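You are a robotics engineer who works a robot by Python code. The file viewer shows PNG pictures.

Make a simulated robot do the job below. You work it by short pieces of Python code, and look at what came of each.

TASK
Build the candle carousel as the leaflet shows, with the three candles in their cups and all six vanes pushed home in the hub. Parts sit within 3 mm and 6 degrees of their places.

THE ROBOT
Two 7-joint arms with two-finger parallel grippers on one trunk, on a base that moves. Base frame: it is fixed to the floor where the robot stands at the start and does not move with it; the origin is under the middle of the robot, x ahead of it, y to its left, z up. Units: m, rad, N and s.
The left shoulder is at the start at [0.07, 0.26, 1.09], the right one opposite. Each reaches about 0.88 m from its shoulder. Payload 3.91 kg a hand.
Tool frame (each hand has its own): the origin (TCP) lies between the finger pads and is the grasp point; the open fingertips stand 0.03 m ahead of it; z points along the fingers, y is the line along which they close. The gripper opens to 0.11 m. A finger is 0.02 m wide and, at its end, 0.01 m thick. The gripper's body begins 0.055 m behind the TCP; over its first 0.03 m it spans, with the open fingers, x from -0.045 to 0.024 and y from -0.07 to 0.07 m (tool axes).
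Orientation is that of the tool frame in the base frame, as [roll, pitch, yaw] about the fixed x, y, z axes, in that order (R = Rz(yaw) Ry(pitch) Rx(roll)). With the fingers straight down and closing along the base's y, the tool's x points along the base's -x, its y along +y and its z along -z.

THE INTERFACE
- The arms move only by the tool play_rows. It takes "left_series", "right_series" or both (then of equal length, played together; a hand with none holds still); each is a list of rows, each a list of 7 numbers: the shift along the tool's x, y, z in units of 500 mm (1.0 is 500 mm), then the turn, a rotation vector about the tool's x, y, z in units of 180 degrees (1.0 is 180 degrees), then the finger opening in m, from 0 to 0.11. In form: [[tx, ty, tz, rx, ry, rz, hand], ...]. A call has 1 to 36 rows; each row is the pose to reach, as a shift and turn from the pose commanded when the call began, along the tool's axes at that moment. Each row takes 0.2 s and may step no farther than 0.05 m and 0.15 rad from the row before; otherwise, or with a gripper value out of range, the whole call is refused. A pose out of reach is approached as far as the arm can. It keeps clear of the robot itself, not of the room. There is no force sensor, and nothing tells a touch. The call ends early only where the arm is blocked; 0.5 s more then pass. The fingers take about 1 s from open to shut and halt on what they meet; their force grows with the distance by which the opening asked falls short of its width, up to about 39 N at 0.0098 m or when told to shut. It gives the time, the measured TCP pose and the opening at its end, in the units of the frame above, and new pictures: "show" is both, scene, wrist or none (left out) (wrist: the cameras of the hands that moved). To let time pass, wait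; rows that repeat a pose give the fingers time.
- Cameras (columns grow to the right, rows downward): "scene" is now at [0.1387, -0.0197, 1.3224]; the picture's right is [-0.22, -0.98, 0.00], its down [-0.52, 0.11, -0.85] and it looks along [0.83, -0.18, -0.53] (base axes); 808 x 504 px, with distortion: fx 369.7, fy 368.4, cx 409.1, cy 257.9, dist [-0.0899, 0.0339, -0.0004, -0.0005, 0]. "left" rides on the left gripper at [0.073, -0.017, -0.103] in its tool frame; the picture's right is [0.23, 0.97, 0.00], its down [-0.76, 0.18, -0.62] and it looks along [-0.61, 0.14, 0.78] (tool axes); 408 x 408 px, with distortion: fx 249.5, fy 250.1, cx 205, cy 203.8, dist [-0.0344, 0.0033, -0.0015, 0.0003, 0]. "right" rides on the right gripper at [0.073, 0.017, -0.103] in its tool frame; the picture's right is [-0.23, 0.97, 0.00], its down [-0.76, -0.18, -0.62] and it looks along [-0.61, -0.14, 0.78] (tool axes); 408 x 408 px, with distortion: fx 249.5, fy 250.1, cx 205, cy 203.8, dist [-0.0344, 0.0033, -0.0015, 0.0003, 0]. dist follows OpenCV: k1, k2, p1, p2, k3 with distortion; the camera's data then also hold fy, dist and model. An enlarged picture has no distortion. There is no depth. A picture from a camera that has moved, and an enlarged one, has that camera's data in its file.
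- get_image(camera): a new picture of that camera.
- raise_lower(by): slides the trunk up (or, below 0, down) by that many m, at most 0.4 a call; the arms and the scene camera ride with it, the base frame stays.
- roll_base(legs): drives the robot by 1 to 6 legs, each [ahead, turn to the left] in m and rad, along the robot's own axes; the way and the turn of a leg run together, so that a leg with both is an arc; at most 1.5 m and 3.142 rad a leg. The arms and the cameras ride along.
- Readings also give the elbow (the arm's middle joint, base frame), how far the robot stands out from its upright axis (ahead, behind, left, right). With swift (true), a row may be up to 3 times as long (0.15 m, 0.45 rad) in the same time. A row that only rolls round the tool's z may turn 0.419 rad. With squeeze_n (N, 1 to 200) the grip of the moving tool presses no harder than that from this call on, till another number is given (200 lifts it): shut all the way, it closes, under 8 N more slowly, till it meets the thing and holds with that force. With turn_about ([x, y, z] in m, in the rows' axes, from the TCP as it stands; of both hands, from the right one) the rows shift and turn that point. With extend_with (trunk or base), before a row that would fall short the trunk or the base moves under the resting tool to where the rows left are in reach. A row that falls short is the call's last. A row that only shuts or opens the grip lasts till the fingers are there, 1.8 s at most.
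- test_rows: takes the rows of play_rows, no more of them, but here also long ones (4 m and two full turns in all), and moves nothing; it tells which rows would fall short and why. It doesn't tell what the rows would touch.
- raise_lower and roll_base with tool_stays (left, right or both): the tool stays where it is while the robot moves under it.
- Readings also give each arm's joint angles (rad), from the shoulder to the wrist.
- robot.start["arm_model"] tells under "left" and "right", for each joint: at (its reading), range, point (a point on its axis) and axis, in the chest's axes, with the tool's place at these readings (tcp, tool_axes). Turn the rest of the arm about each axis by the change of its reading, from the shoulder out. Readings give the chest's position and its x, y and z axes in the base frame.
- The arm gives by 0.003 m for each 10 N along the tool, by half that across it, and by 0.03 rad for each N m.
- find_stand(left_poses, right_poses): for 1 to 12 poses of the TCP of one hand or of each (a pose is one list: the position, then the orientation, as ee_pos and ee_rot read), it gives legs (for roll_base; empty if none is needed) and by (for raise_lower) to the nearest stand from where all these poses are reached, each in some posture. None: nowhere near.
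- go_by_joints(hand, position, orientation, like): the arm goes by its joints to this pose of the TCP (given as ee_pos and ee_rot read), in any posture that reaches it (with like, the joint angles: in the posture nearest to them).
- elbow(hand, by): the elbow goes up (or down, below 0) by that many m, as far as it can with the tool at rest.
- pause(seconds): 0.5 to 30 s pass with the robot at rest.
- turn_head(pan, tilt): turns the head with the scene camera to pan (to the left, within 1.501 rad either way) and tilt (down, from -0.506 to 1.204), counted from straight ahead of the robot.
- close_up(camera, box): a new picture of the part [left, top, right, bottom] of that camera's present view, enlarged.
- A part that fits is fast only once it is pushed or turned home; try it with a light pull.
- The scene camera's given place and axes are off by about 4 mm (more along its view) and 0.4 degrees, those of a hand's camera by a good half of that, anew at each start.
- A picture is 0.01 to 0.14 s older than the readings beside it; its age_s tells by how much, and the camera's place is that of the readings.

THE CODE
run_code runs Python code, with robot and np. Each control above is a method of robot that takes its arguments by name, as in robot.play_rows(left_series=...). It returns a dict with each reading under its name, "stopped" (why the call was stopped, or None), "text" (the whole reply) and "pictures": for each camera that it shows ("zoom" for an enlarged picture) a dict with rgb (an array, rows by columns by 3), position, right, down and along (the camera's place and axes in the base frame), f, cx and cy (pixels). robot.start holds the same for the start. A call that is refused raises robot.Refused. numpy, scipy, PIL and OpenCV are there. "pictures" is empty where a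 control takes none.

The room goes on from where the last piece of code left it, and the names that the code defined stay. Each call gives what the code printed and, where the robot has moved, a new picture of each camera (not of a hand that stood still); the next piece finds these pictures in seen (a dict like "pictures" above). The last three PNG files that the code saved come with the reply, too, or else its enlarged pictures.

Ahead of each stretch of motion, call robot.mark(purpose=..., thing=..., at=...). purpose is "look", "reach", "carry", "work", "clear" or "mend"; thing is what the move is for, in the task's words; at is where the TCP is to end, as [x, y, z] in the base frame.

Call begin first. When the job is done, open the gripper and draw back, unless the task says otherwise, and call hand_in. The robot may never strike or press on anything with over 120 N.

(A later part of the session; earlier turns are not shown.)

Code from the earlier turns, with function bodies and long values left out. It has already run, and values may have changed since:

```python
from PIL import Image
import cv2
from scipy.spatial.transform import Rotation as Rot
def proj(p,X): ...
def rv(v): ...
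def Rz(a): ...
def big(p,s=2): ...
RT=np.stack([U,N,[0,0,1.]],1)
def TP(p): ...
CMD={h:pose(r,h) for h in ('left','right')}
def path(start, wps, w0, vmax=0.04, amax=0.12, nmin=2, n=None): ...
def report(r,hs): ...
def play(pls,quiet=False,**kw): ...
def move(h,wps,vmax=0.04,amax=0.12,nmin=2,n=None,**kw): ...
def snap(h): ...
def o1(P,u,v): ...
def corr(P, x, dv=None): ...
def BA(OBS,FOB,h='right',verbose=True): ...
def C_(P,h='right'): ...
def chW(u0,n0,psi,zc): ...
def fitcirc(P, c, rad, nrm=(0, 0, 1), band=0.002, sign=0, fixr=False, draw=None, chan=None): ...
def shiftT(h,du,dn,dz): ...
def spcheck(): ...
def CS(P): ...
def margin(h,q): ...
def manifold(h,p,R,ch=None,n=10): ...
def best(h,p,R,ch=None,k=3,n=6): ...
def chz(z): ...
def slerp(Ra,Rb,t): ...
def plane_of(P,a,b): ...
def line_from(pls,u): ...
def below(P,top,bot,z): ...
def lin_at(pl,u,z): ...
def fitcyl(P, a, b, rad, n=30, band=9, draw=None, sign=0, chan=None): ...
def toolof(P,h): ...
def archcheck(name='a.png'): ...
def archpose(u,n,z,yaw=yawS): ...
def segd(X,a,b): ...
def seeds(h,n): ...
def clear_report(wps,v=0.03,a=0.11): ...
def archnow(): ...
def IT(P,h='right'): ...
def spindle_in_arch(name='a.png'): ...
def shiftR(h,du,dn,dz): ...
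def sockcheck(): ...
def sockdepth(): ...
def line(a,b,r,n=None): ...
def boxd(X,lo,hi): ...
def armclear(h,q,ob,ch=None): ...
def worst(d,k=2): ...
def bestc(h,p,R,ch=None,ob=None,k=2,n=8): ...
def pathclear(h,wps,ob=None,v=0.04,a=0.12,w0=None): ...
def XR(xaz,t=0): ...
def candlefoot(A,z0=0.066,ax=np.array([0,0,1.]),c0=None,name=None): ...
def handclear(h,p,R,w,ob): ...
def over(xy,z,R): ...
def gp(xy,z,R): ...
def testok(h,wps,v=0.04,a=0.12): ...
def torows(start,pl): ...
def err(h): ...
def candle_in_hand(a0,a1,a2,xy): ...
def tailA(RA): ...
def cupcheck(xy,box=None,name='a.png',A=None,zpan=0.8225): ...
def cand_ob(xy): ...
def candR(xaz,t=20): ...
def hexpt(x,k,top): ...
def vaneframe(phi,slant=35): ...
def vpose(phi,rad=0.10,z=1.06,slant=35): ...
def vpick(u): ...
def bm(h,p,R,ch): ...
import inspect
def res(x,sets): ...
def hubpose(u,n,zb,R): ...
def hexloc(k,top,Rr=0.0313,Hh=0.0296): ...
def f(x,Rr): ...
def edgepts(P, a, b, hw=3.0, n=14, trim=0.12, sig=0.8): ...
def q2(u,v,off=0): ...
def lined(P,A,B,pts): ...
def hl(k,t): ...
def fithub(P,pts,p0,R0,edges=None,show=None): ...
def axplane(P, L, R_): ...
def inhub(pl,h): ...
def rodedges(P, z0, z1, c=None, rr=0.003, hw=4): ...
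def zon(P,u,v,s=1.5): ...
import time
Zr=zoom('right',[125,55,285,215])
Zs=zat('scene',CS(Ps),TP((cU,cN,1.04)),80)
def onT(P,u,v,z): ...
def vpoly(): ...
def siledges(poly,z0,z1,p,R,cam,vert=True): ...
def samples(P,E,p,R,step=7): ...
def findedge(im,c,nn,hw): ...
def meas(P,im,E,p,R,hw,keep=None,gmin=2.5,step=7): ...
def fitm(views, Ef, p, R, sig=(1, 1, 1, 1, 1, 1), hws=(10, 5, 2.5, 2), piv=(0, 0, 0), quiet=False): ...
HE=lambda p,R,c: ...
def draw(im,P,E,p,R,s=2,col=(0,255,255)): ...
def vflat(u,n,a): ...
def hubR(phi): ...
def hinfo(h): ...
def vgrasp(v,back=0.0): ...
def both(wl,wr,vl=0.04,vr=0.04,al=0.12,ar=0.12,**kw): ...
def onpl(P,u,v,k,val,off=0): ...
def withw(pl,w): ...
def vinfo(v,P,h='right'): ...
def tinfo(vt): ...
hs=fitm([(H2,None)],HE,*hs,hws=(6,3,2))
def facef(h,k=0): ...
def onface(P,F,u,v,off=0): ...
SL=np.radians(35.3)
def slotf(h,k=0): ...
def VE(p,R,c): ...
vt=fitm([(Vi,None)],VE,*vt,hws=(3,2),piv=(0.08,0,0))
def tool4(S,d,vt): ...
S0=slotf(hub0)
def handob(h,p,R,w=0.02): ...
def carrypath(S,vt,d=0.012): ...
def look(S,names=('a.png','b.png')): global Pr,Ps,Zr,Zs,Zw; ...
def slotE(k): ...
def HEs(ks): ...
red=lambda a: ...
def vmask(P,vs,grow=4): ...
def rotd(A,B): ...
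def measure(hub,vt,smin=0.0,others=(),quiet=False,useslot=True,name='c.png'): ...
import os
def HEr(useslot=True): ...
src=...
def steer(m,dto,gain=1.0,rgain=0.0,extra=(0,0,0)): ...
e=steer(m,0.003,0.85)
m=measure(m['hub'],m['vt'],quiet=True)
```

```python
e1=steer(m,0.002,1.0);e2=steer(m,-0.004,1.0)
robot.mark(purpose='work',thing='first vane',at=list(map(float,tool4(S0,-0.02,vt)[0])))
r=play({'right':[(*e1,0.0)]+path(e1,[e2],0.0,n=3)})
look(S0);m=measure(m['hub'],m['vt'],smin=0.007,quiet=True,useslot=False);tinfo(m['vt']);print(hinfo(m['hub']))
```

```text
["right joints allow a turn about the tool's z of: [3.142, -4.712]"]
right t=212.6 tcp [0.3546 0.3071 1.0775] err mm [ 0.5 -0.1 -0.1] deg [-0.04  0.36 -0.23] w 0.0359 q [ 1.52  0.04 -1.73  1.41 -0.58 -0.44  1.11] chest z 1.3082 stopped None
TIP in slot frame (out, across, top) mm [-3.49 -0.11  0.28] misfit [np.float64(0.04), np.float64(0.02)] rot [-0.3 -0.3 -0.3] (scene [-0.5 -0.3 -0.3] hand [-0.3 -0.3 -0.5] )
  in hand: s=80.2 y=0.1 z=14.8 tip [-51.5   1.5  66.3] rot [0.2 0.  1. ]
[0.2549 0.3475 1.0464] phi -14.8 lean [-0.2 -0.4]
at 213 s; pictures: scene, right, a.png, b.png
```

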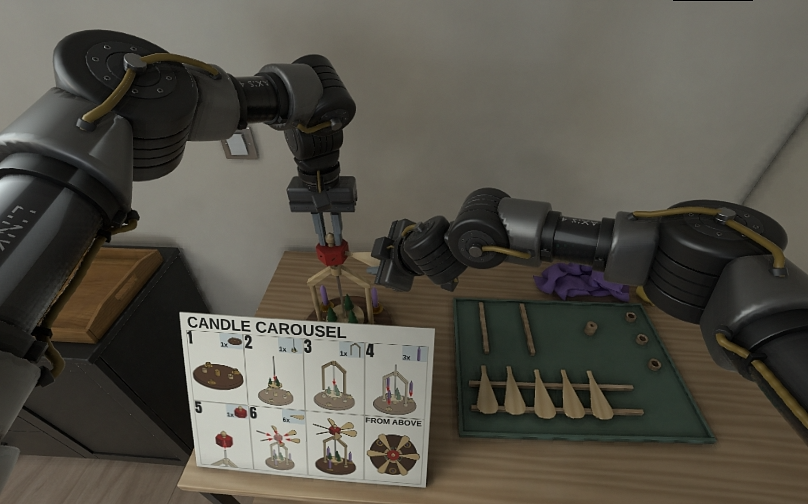

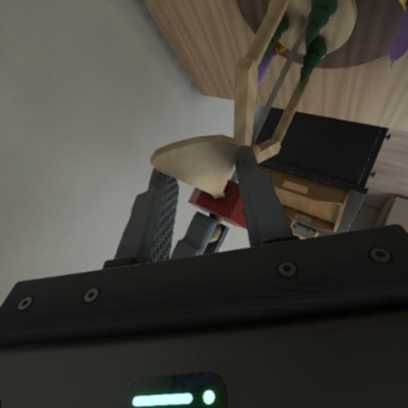

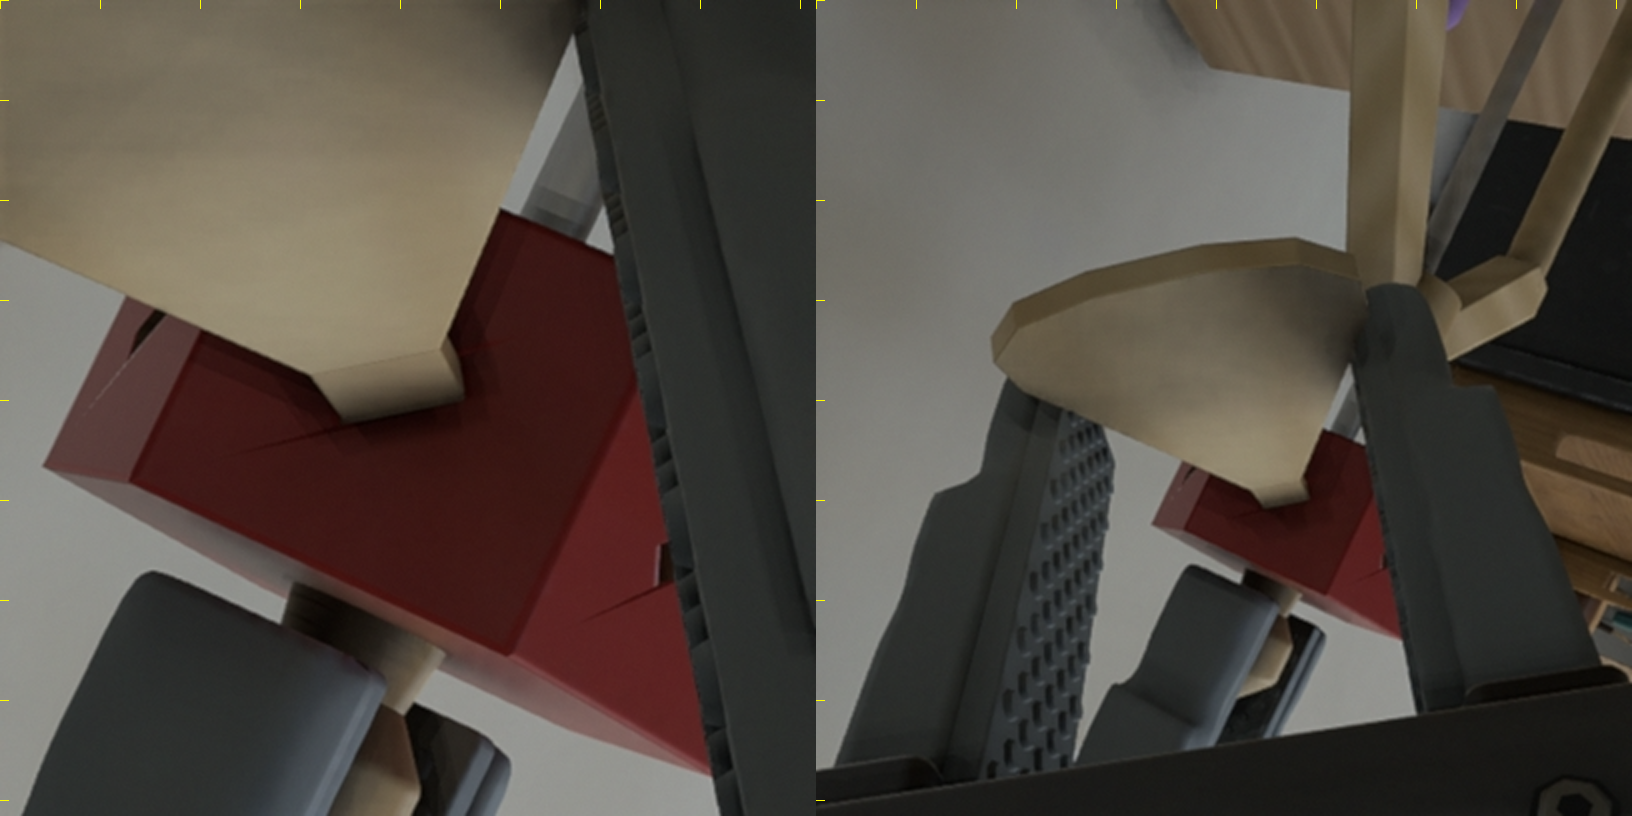

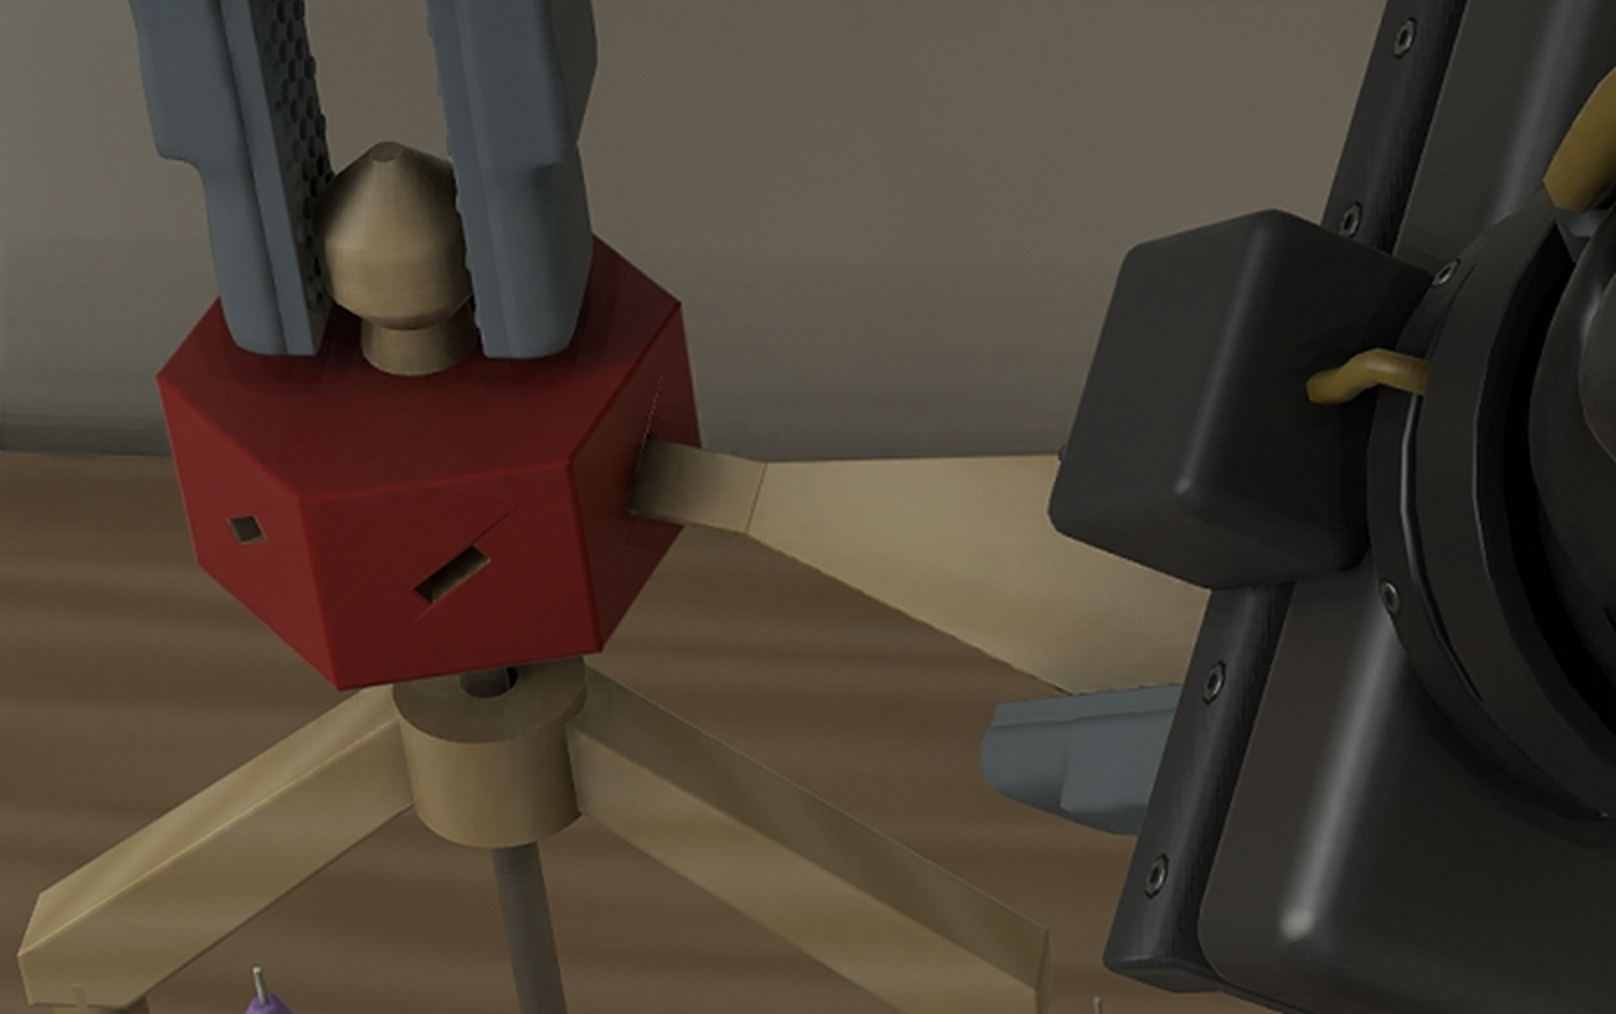

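```python
nf=S0[1][:,0]
def push(dr,dl,n=4,lat=(0,0,0)):
    pr,Rr=CMD['right'];pl_,Rl=CMD['left']
    return play({'right':path(CMD['right'],[(pr-dr*nf+S0[1]@np.array(lat),Rr,0.0)],0.0,n=n),'left':path(CMD['left'],[(pl_+dl*nf,Rl,0.0)],0.0,n=n)})
r=push(0.0135,0.001,n=5)
look(S0);m=measure(m['hub'],m['vt'],smin=0.021,quiet=True,useslot=False);tinfo(m['vt']);print(hinfo(m['hub']))
```

```text
["left joints allow a turn about the tool's z of: [5.76, -0.698]", "right joints allow a turn about the tool's z of: [3.142, -4.712]"]
right t=213.9 tcp [0.3454 0.311  1.0766] err mm [ 4.3  0.3 -1. ] deg [-0.24 -0.2  -0.39] w 0.0359 q [ 1.52  0.01 -1.72  1.36 -0.6  -0.43  1.11] chest z 1.3082 stopped None
left t=213.9 tcp [0.255  0.3489 1.109 ] err mm [-2.3  1.5 -1. ] deg [0.16 0.5  0.43] w 0.0184 q [ 1.9   0.2  -2.25  0.99 -1.23  0.59  2.48] chest z 1.3082 stopped None
TIP in slot frame (out, across, top) mm [-10.42  -0.27  -0.24] misfit [np.float64(0.06), np.float64(0.03)] rot [-0.5 -1.7  0.5] (scene [-0.7 -1.8  0.5] hand [-0.5 -1.7  0.2] )
  in hand: s=80.1 y=0.1 z=14.8 tip [-51.6   1.3  66.1] rot [0.2 0.2 0.9]
[0.2516 0.3485 1.0465] phi -14.7 lean [ 1.  -0.7]
at 214 s; pictures: scene, right, a.png, b.png
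```

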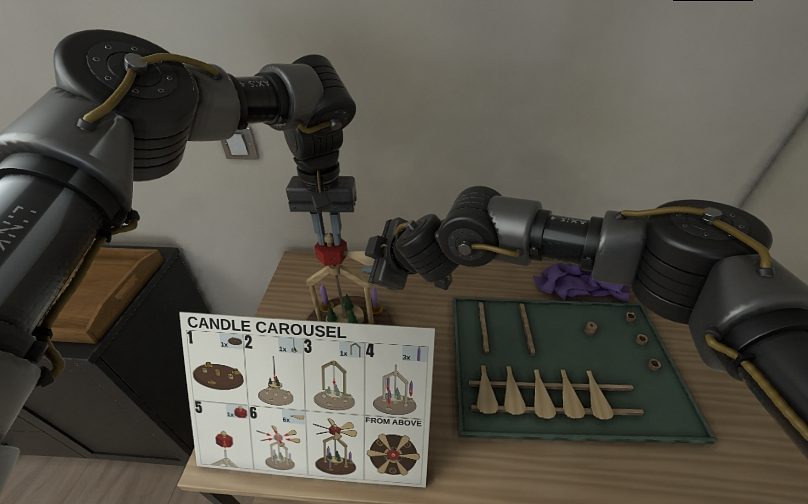

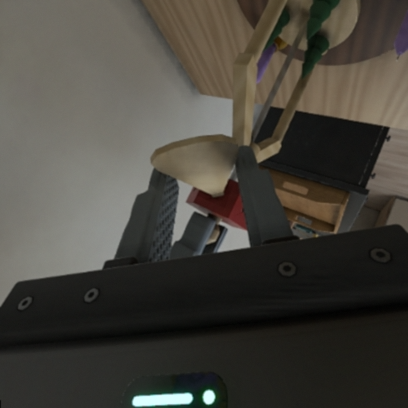

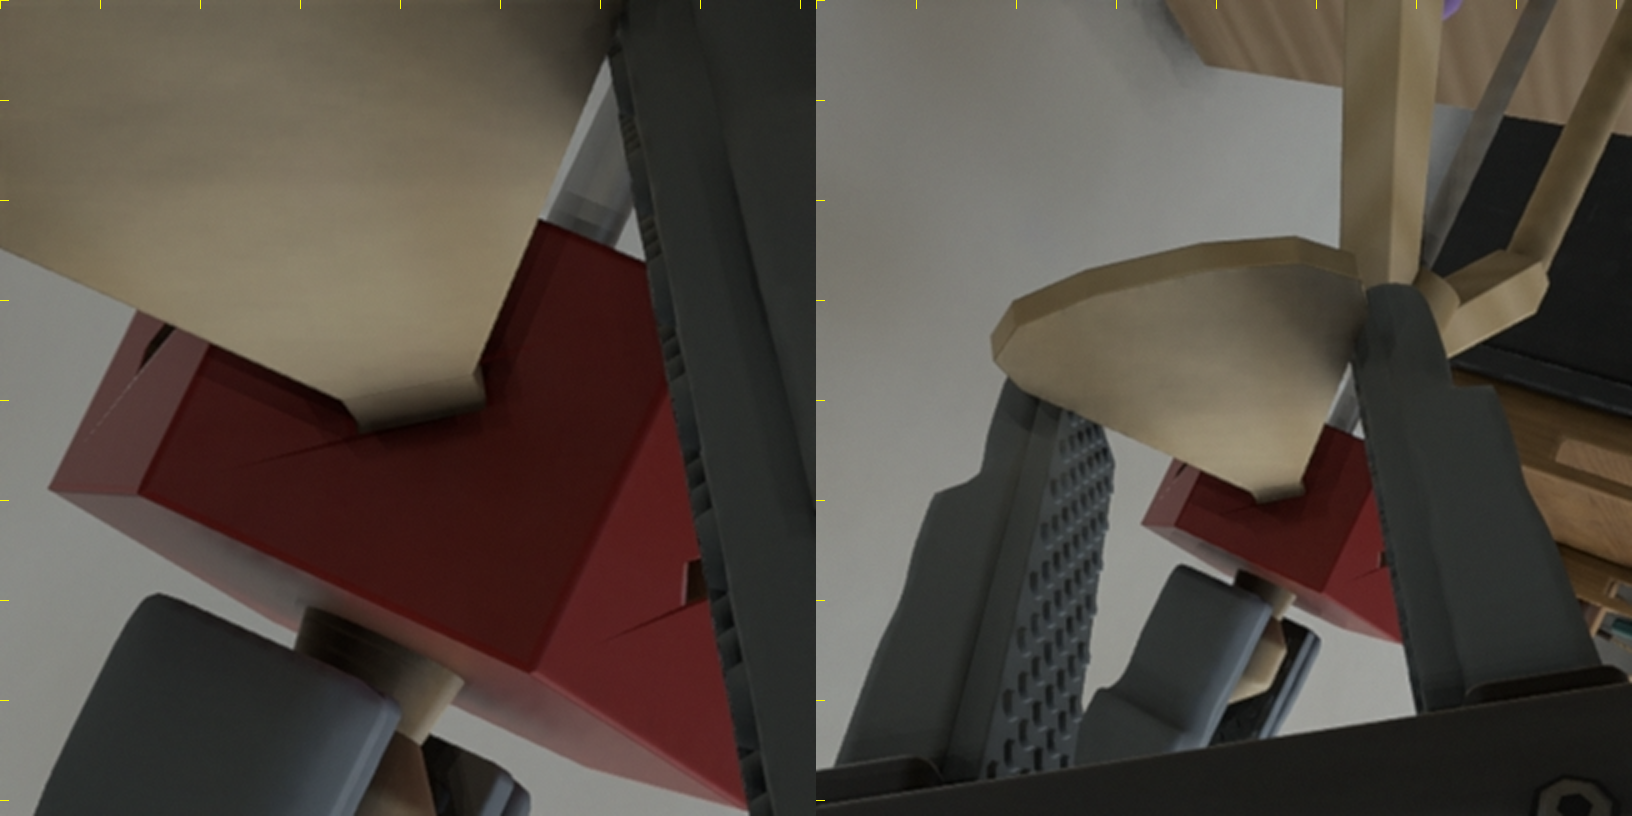

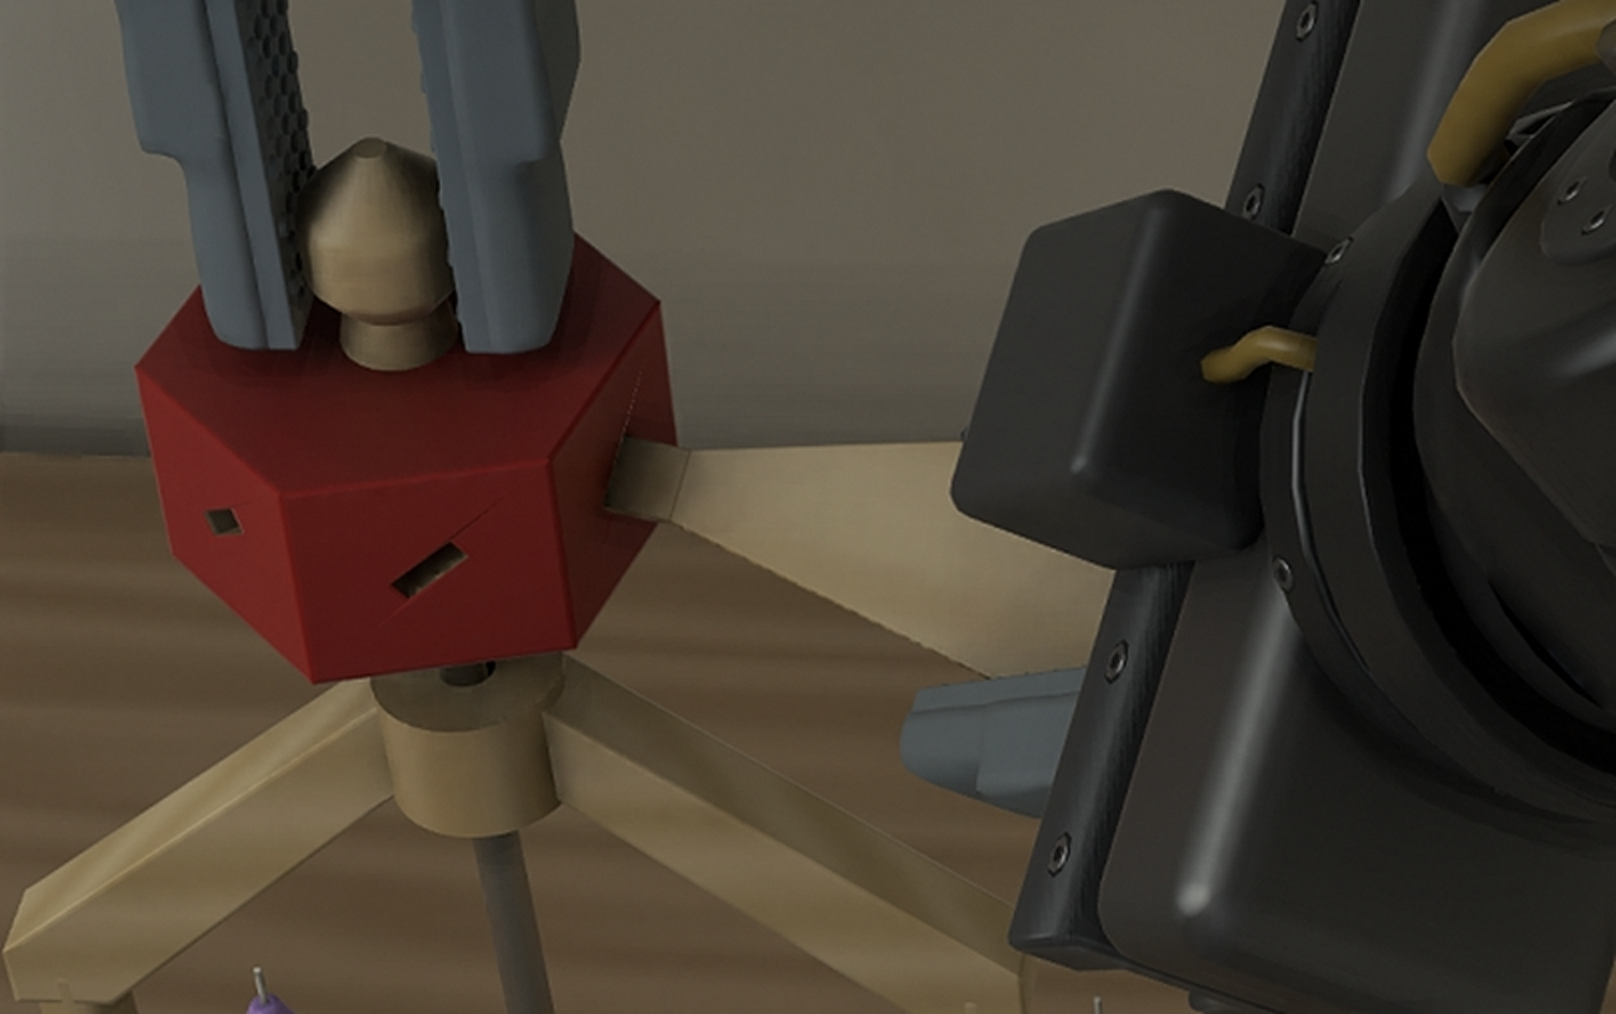

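```python
r=push(0.0,0.0045,n=3)
look(S0);m=measure(m['hub'],m['vt'],smin=0.021,quiet=True,useslot=False);tinfo(m['vt']);print(hinfo(m['hub']))
```

```text
["left joints allow a turn about the tool's z of: [5.76, -0.524]", "right joints allow a turn about the tool's z of: [3.142, -4.712]"]
right t=214.7 tcp [0.3453 0.3103 1.0768] err mm [ 4.2 -0.4 -0.8] deg [-0.26 -0.37 -0.25] w 0.0359 q [ 1.52  0.01 -1.72  1.36 -0.6  -0.43  1.11] chest z 1.3082 stopped None
left t=214.7 tcp [0.2571 0.3482 1.1098] err mm [-4.5  1.9 -0.2] deg [0.16 0.67 0.6 ] w 0.0184 q [ 1.9   0.2  -2.24  0.99 -1.24  0.58  2.49] chest z 1.3082 stopped None
TIP in slot frame (out, across, top) mm [-12.75  -0.43  -0.43] misfit [np.float64(0.07), np.float64(0.04)] rot [-0.6 -2.5  1. ] (scene [-0.7 -2.6  1. ] hand [-0.6 -2.5  0.7] )
  in hand: s=80.0 y=0.1 z=14.8 tip [-51.5   1.5  66. ] rot [0.3 0.2 1. ]
[0.2544 0.3476 1.0467] phi -14.6 lean [ 1.7 -1. ]
at 215 s; pictures: scene, a.png, b.png
```

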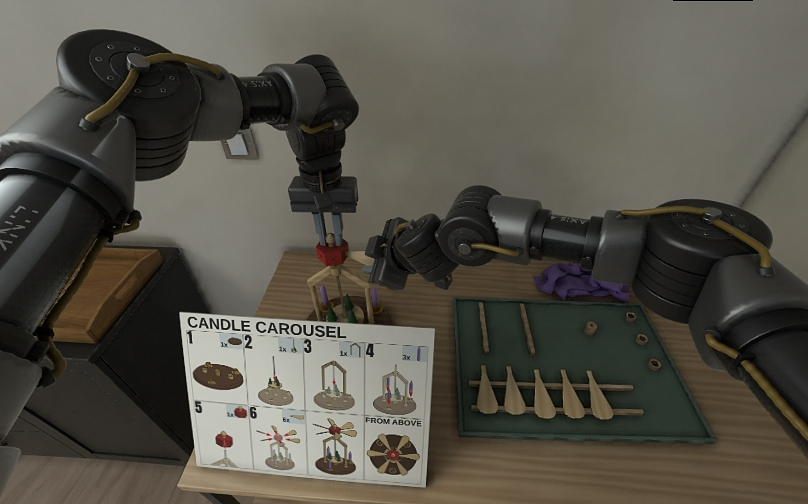

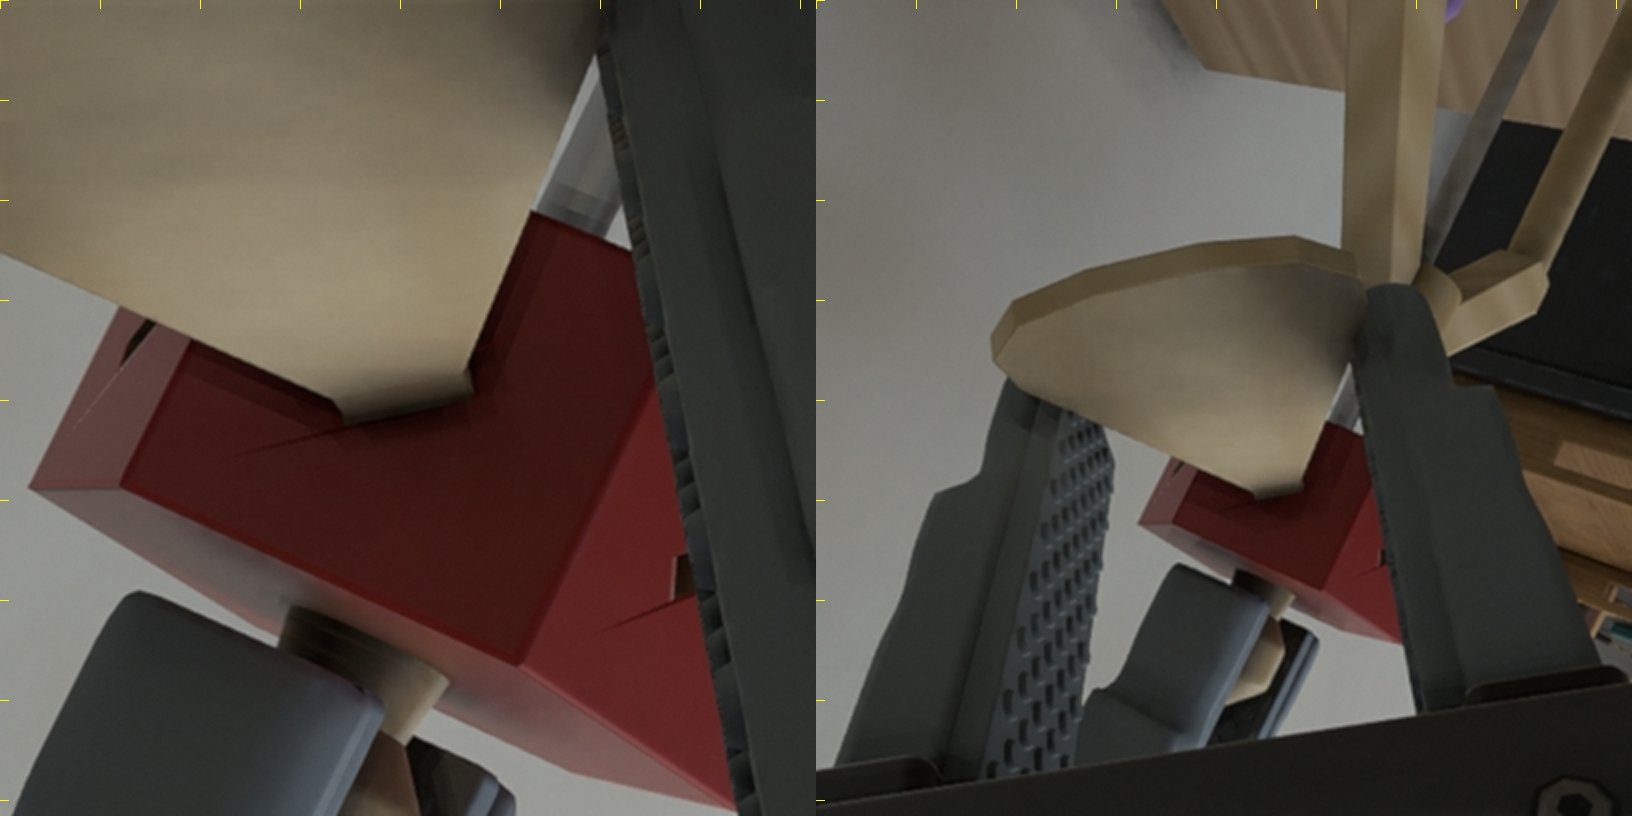

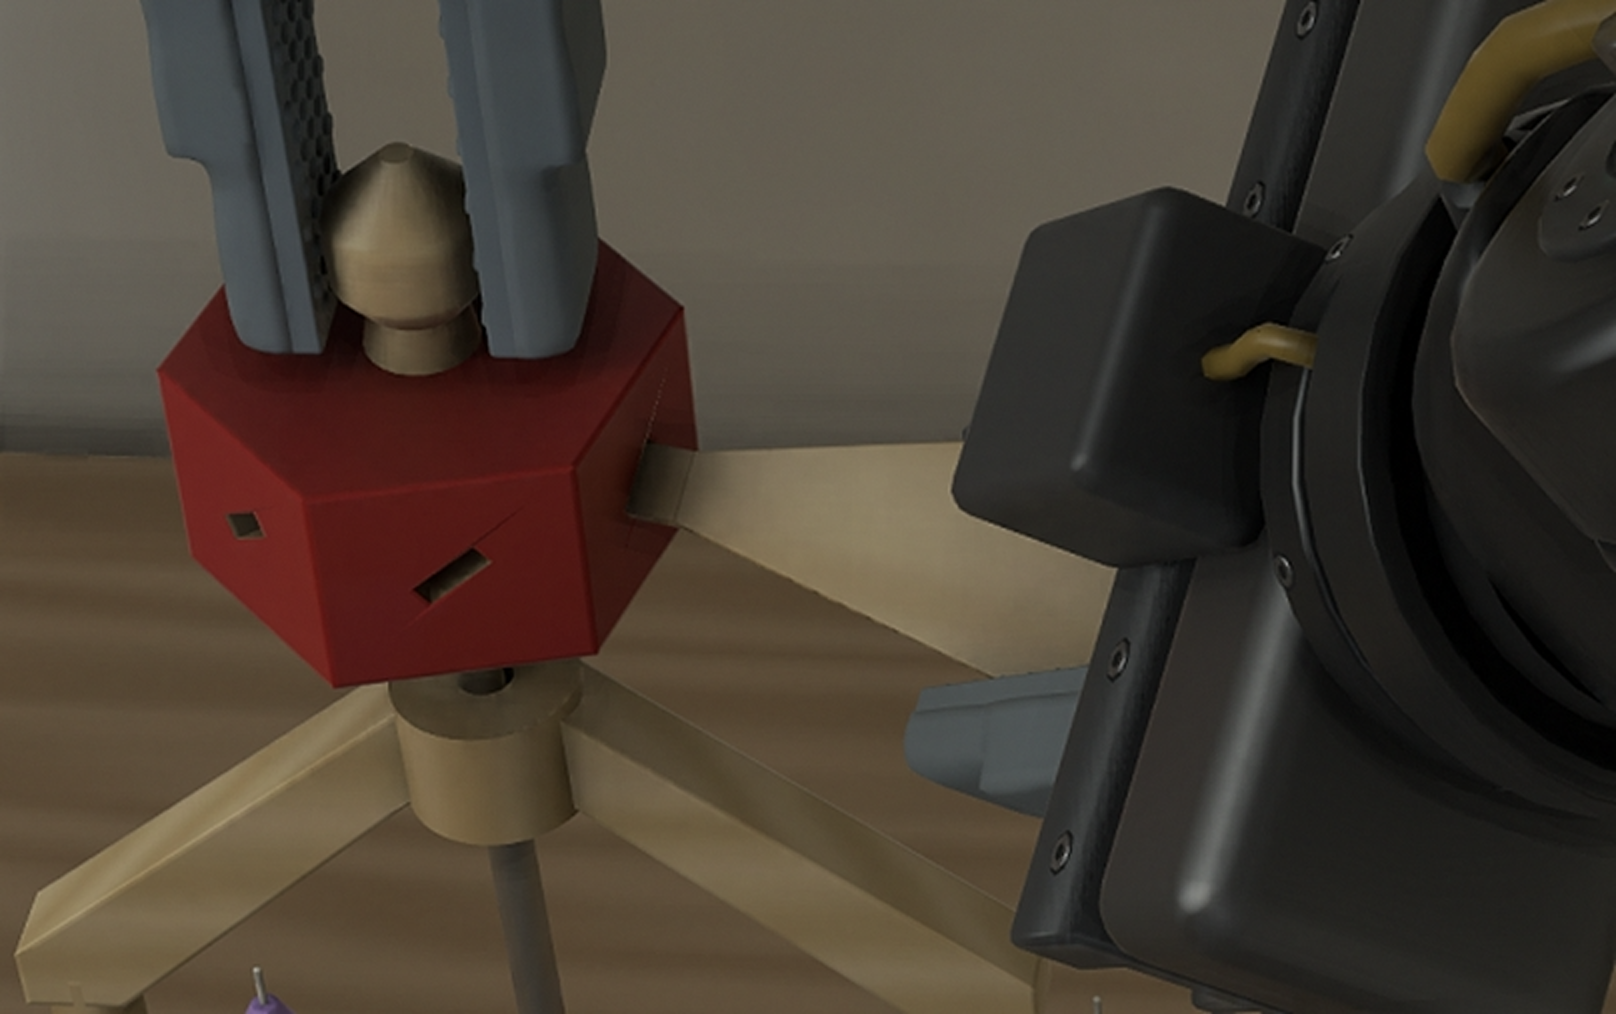

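```python
tg=np.cross([0,0,1.],nf);tg/=np.linalg.norm(tg)
def about(pose_,c,v): Q=rv(v);return c+Q@(pose_[0]-c),Q@pose_[1]
def push2(dr,dl,ar=0,al=0,n=4):
    pr,Rr=about(CMD['right'],S0[0],tg*np.radians(ar));pl_,Rl=about(CMD['left'],S0[0]-0.027*nf,tg*np.radians(al))
    return play({'right':path(CMD['right'],[(pr-dr*nf,Rr,0.0)],0.0,n=n),'left':path(CMD['left'],[(pl_+dl*nf,Rl,0.0)],0.0,n=n)})
r=push2(0.002,0.001,1.0,-1.5,n=3)
look(S0);m=measure(m['hub'],m['vt'],smin=0.021,quiet=True,useslot=False);tinfo(m['vt']);print(hinfo(m['hub']))
```

```text
["left joints allow a turn about the tool's z of: [5.76, -0.698]", "right joints allow a turn about the tool's z of: [3.142, -4.712]"]
right t=215.5 tcp [0.3437 0.3119 1.0758] err mm [ 4.3  0.7 -0.7] deg [-0.05 -0.91 -0.18] w 0.0358 q [ 1.52  0.01 -1.73  1.36 -0.58 -0.44  1.09] chest z 1.3082 stopped None
left t=215.5 tcp [0.2567 0.3479 1.11  ] err mm [-4.7  1.6 -0.1] deg [0.28 1.01 0.26] w 0.0185 q [ 1.9   0.21 -2.24  0.99 -1.23  0.59  2.48] chest z 1.3082 stopped None
TIP in slot frame (out, across, top) mm [-14.27  -0.48  -0.49] misfit [np.float64(0.04), np.float64(0.02)] rot [-0.6 -2.   1.3] (scene [-0.6 -2.   1.3] hand [-0.6 -1.9  1.1] )
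  in hand: s=79.7 y=0.1 z=15.1 tip [-51.2   1.7  66.1] rot [0.3 0.2 1.2]
[0.2546 0.3477 1.0466] phi -14.8 lean [ 1.9 -1.4]
at 216 s; pictures: scene, a.png, b.png
```

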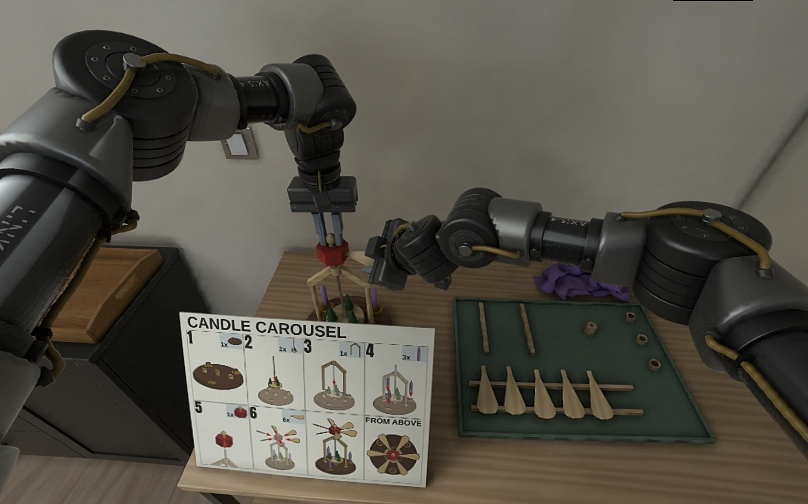

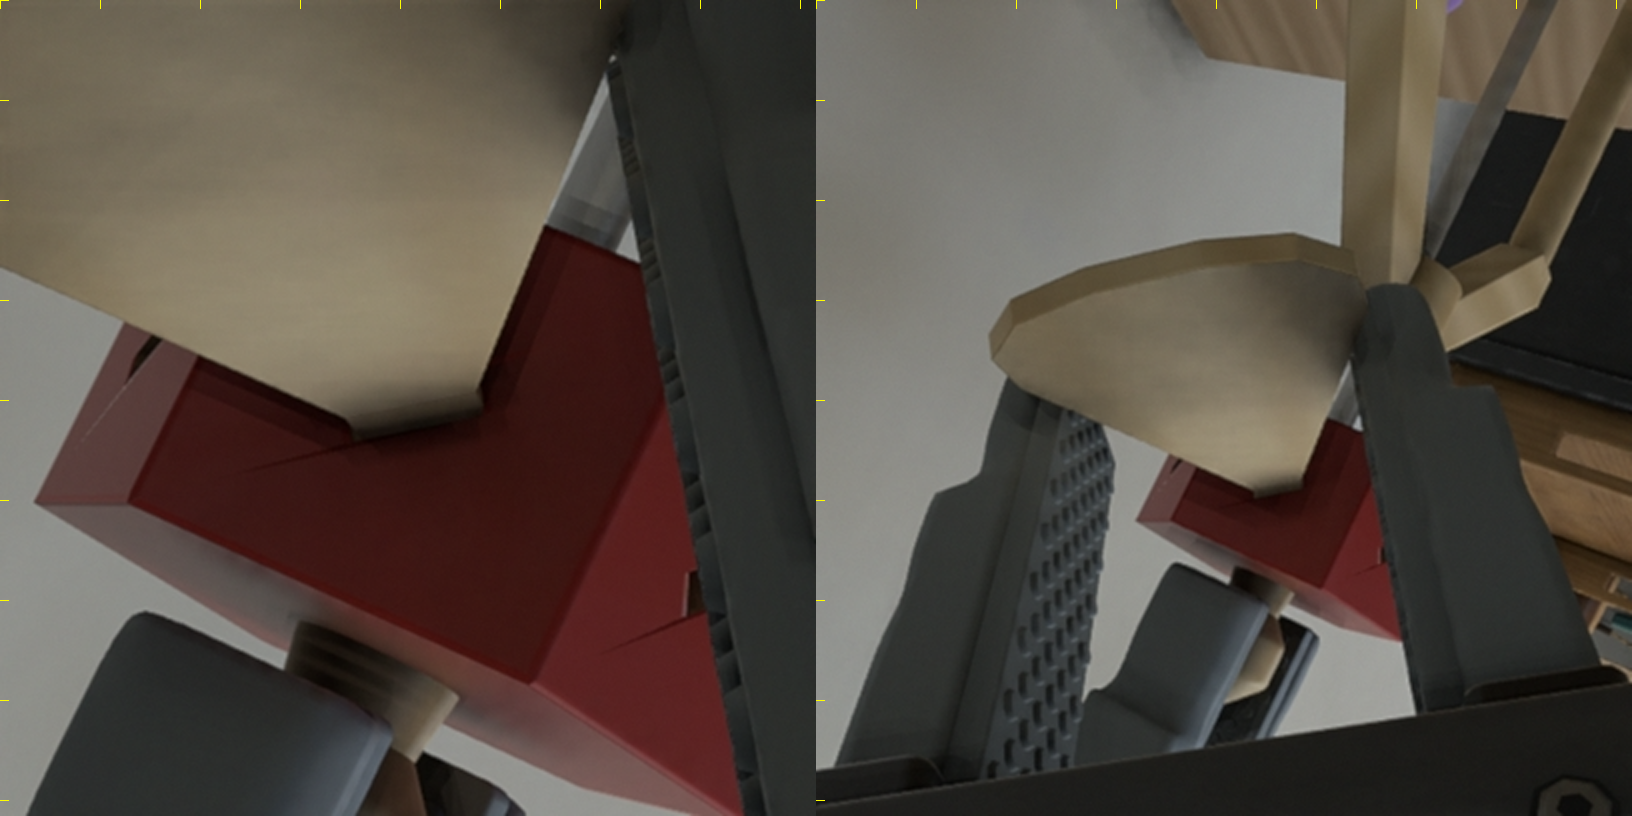

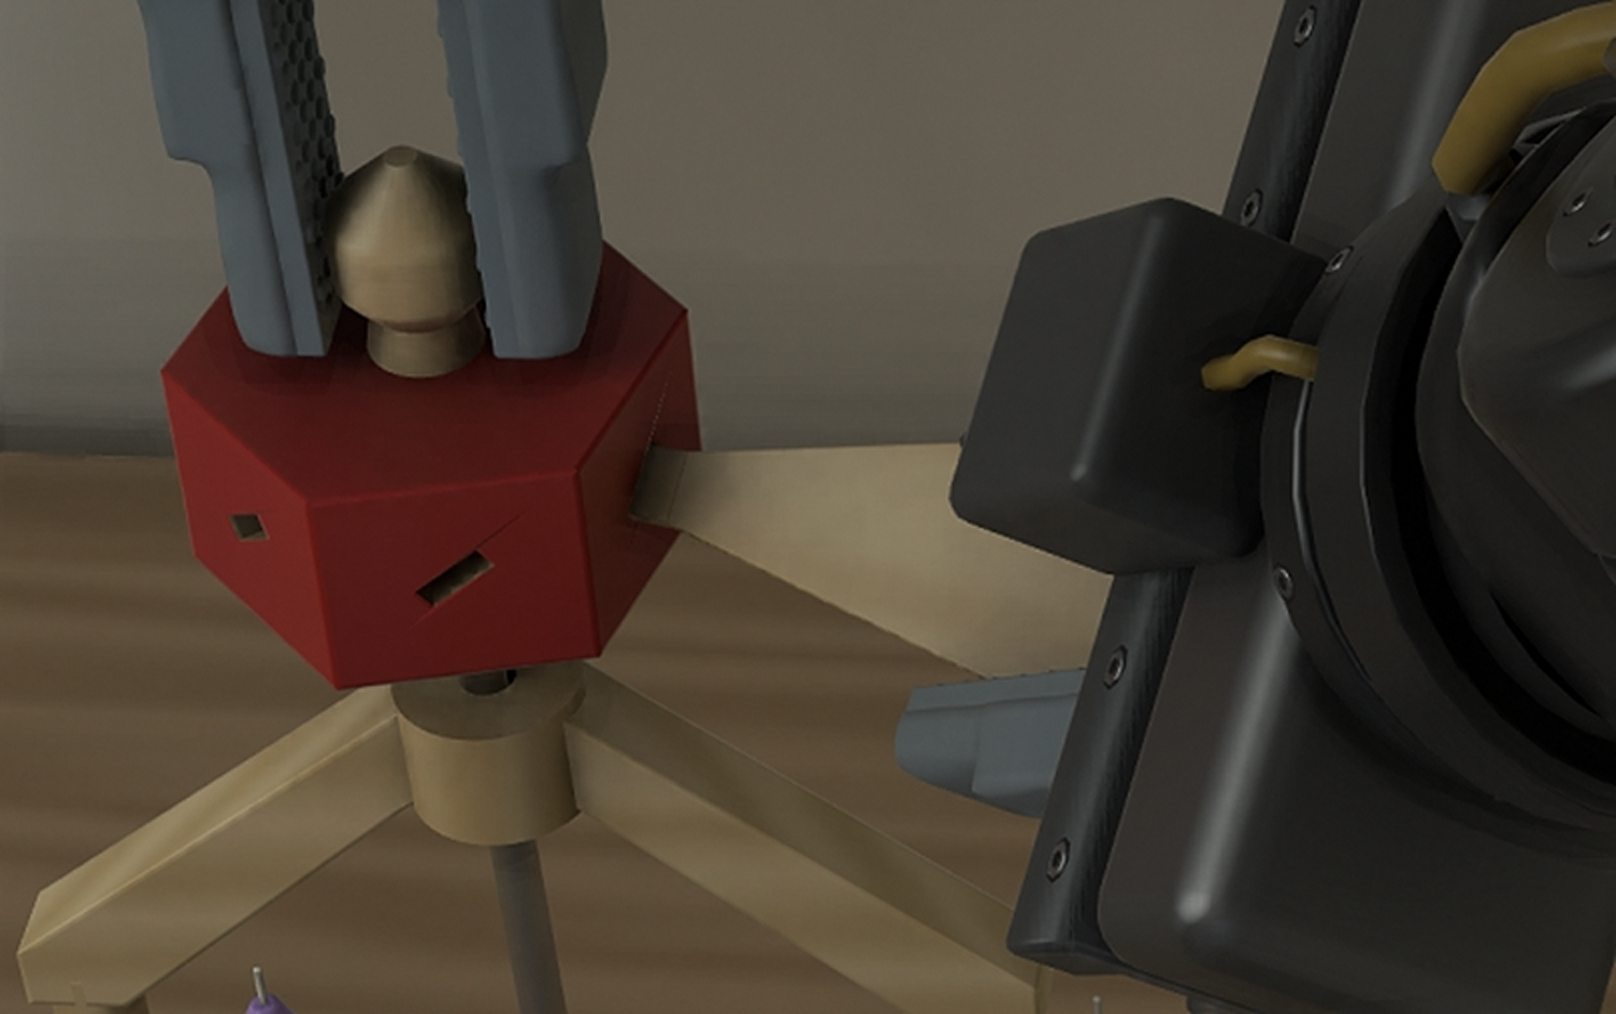

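```python
Sm=m['S']
e=about(CMD['right'],S0[0]-0.007*nf,Sm[1]@(-np.radians(m['rot'])*np.array([0.8,1.0,1.0])))
e=(e[0]+np.array([0,0,-0.0007]),e[1]);print(np.round(RT.T@(e[0]-CMD['right'][0])*1e3,1))
r=play({'right':path(CMD['right'],[(*e,0.0)],0.0,n=3)});report(r,['left'])
look(S0);m=measure(m['hub'],m['vt'],smin=0.021,quiet=True,useslot=False);tinfo(m['vt']);print(hinfo(m['hub']))
```

```text
[ 0.5 -0.2 -3.7]
["right joints allow a turn about the tool's z of: [3.142, -4.712]"]
right t=216.4 tcp [0.3447 0.3107 1.0739] err mm [ 4.7 -0.3  1.2] deg [-0.09 -0.35 -0.42] w 0.0353 q [ 1.49  0.03 -1.73  1.39 -0.51 -0.46  1.07] chest z 1.3082 stopped None
left t=216.4 tcp [0.2573 0.3477 1.11  ] err mm [-4.   1.3 -0.1] deg [0.34 1.07 0.2 ] w 0.0185 q [ 1.9   0.21 -2.24  0.99 -1.23  0.59  2.48] chest z 1.3082 stopped None
TIP in slot frame (out, across, top) mm [-14.24  -0.1    0.82] misfit [np.float64(0.59), np.float64(0.29)] rot [-0.1 -0.3  1.1] (scene [-0.2 -0.3  1.1] hand [-0.1 -0.4  0.2] )
  in hand: s=79.0 y=-0.0 z=15.3 tip [-50.5   2.4  66.1] rot [ 0.7 -0.   1.8]
[0.2548 0.3476 1.0467] phi -14.9 lean [ 2.2 -1.7]
at 216 s; pictures: scene, a.png, b.png
```

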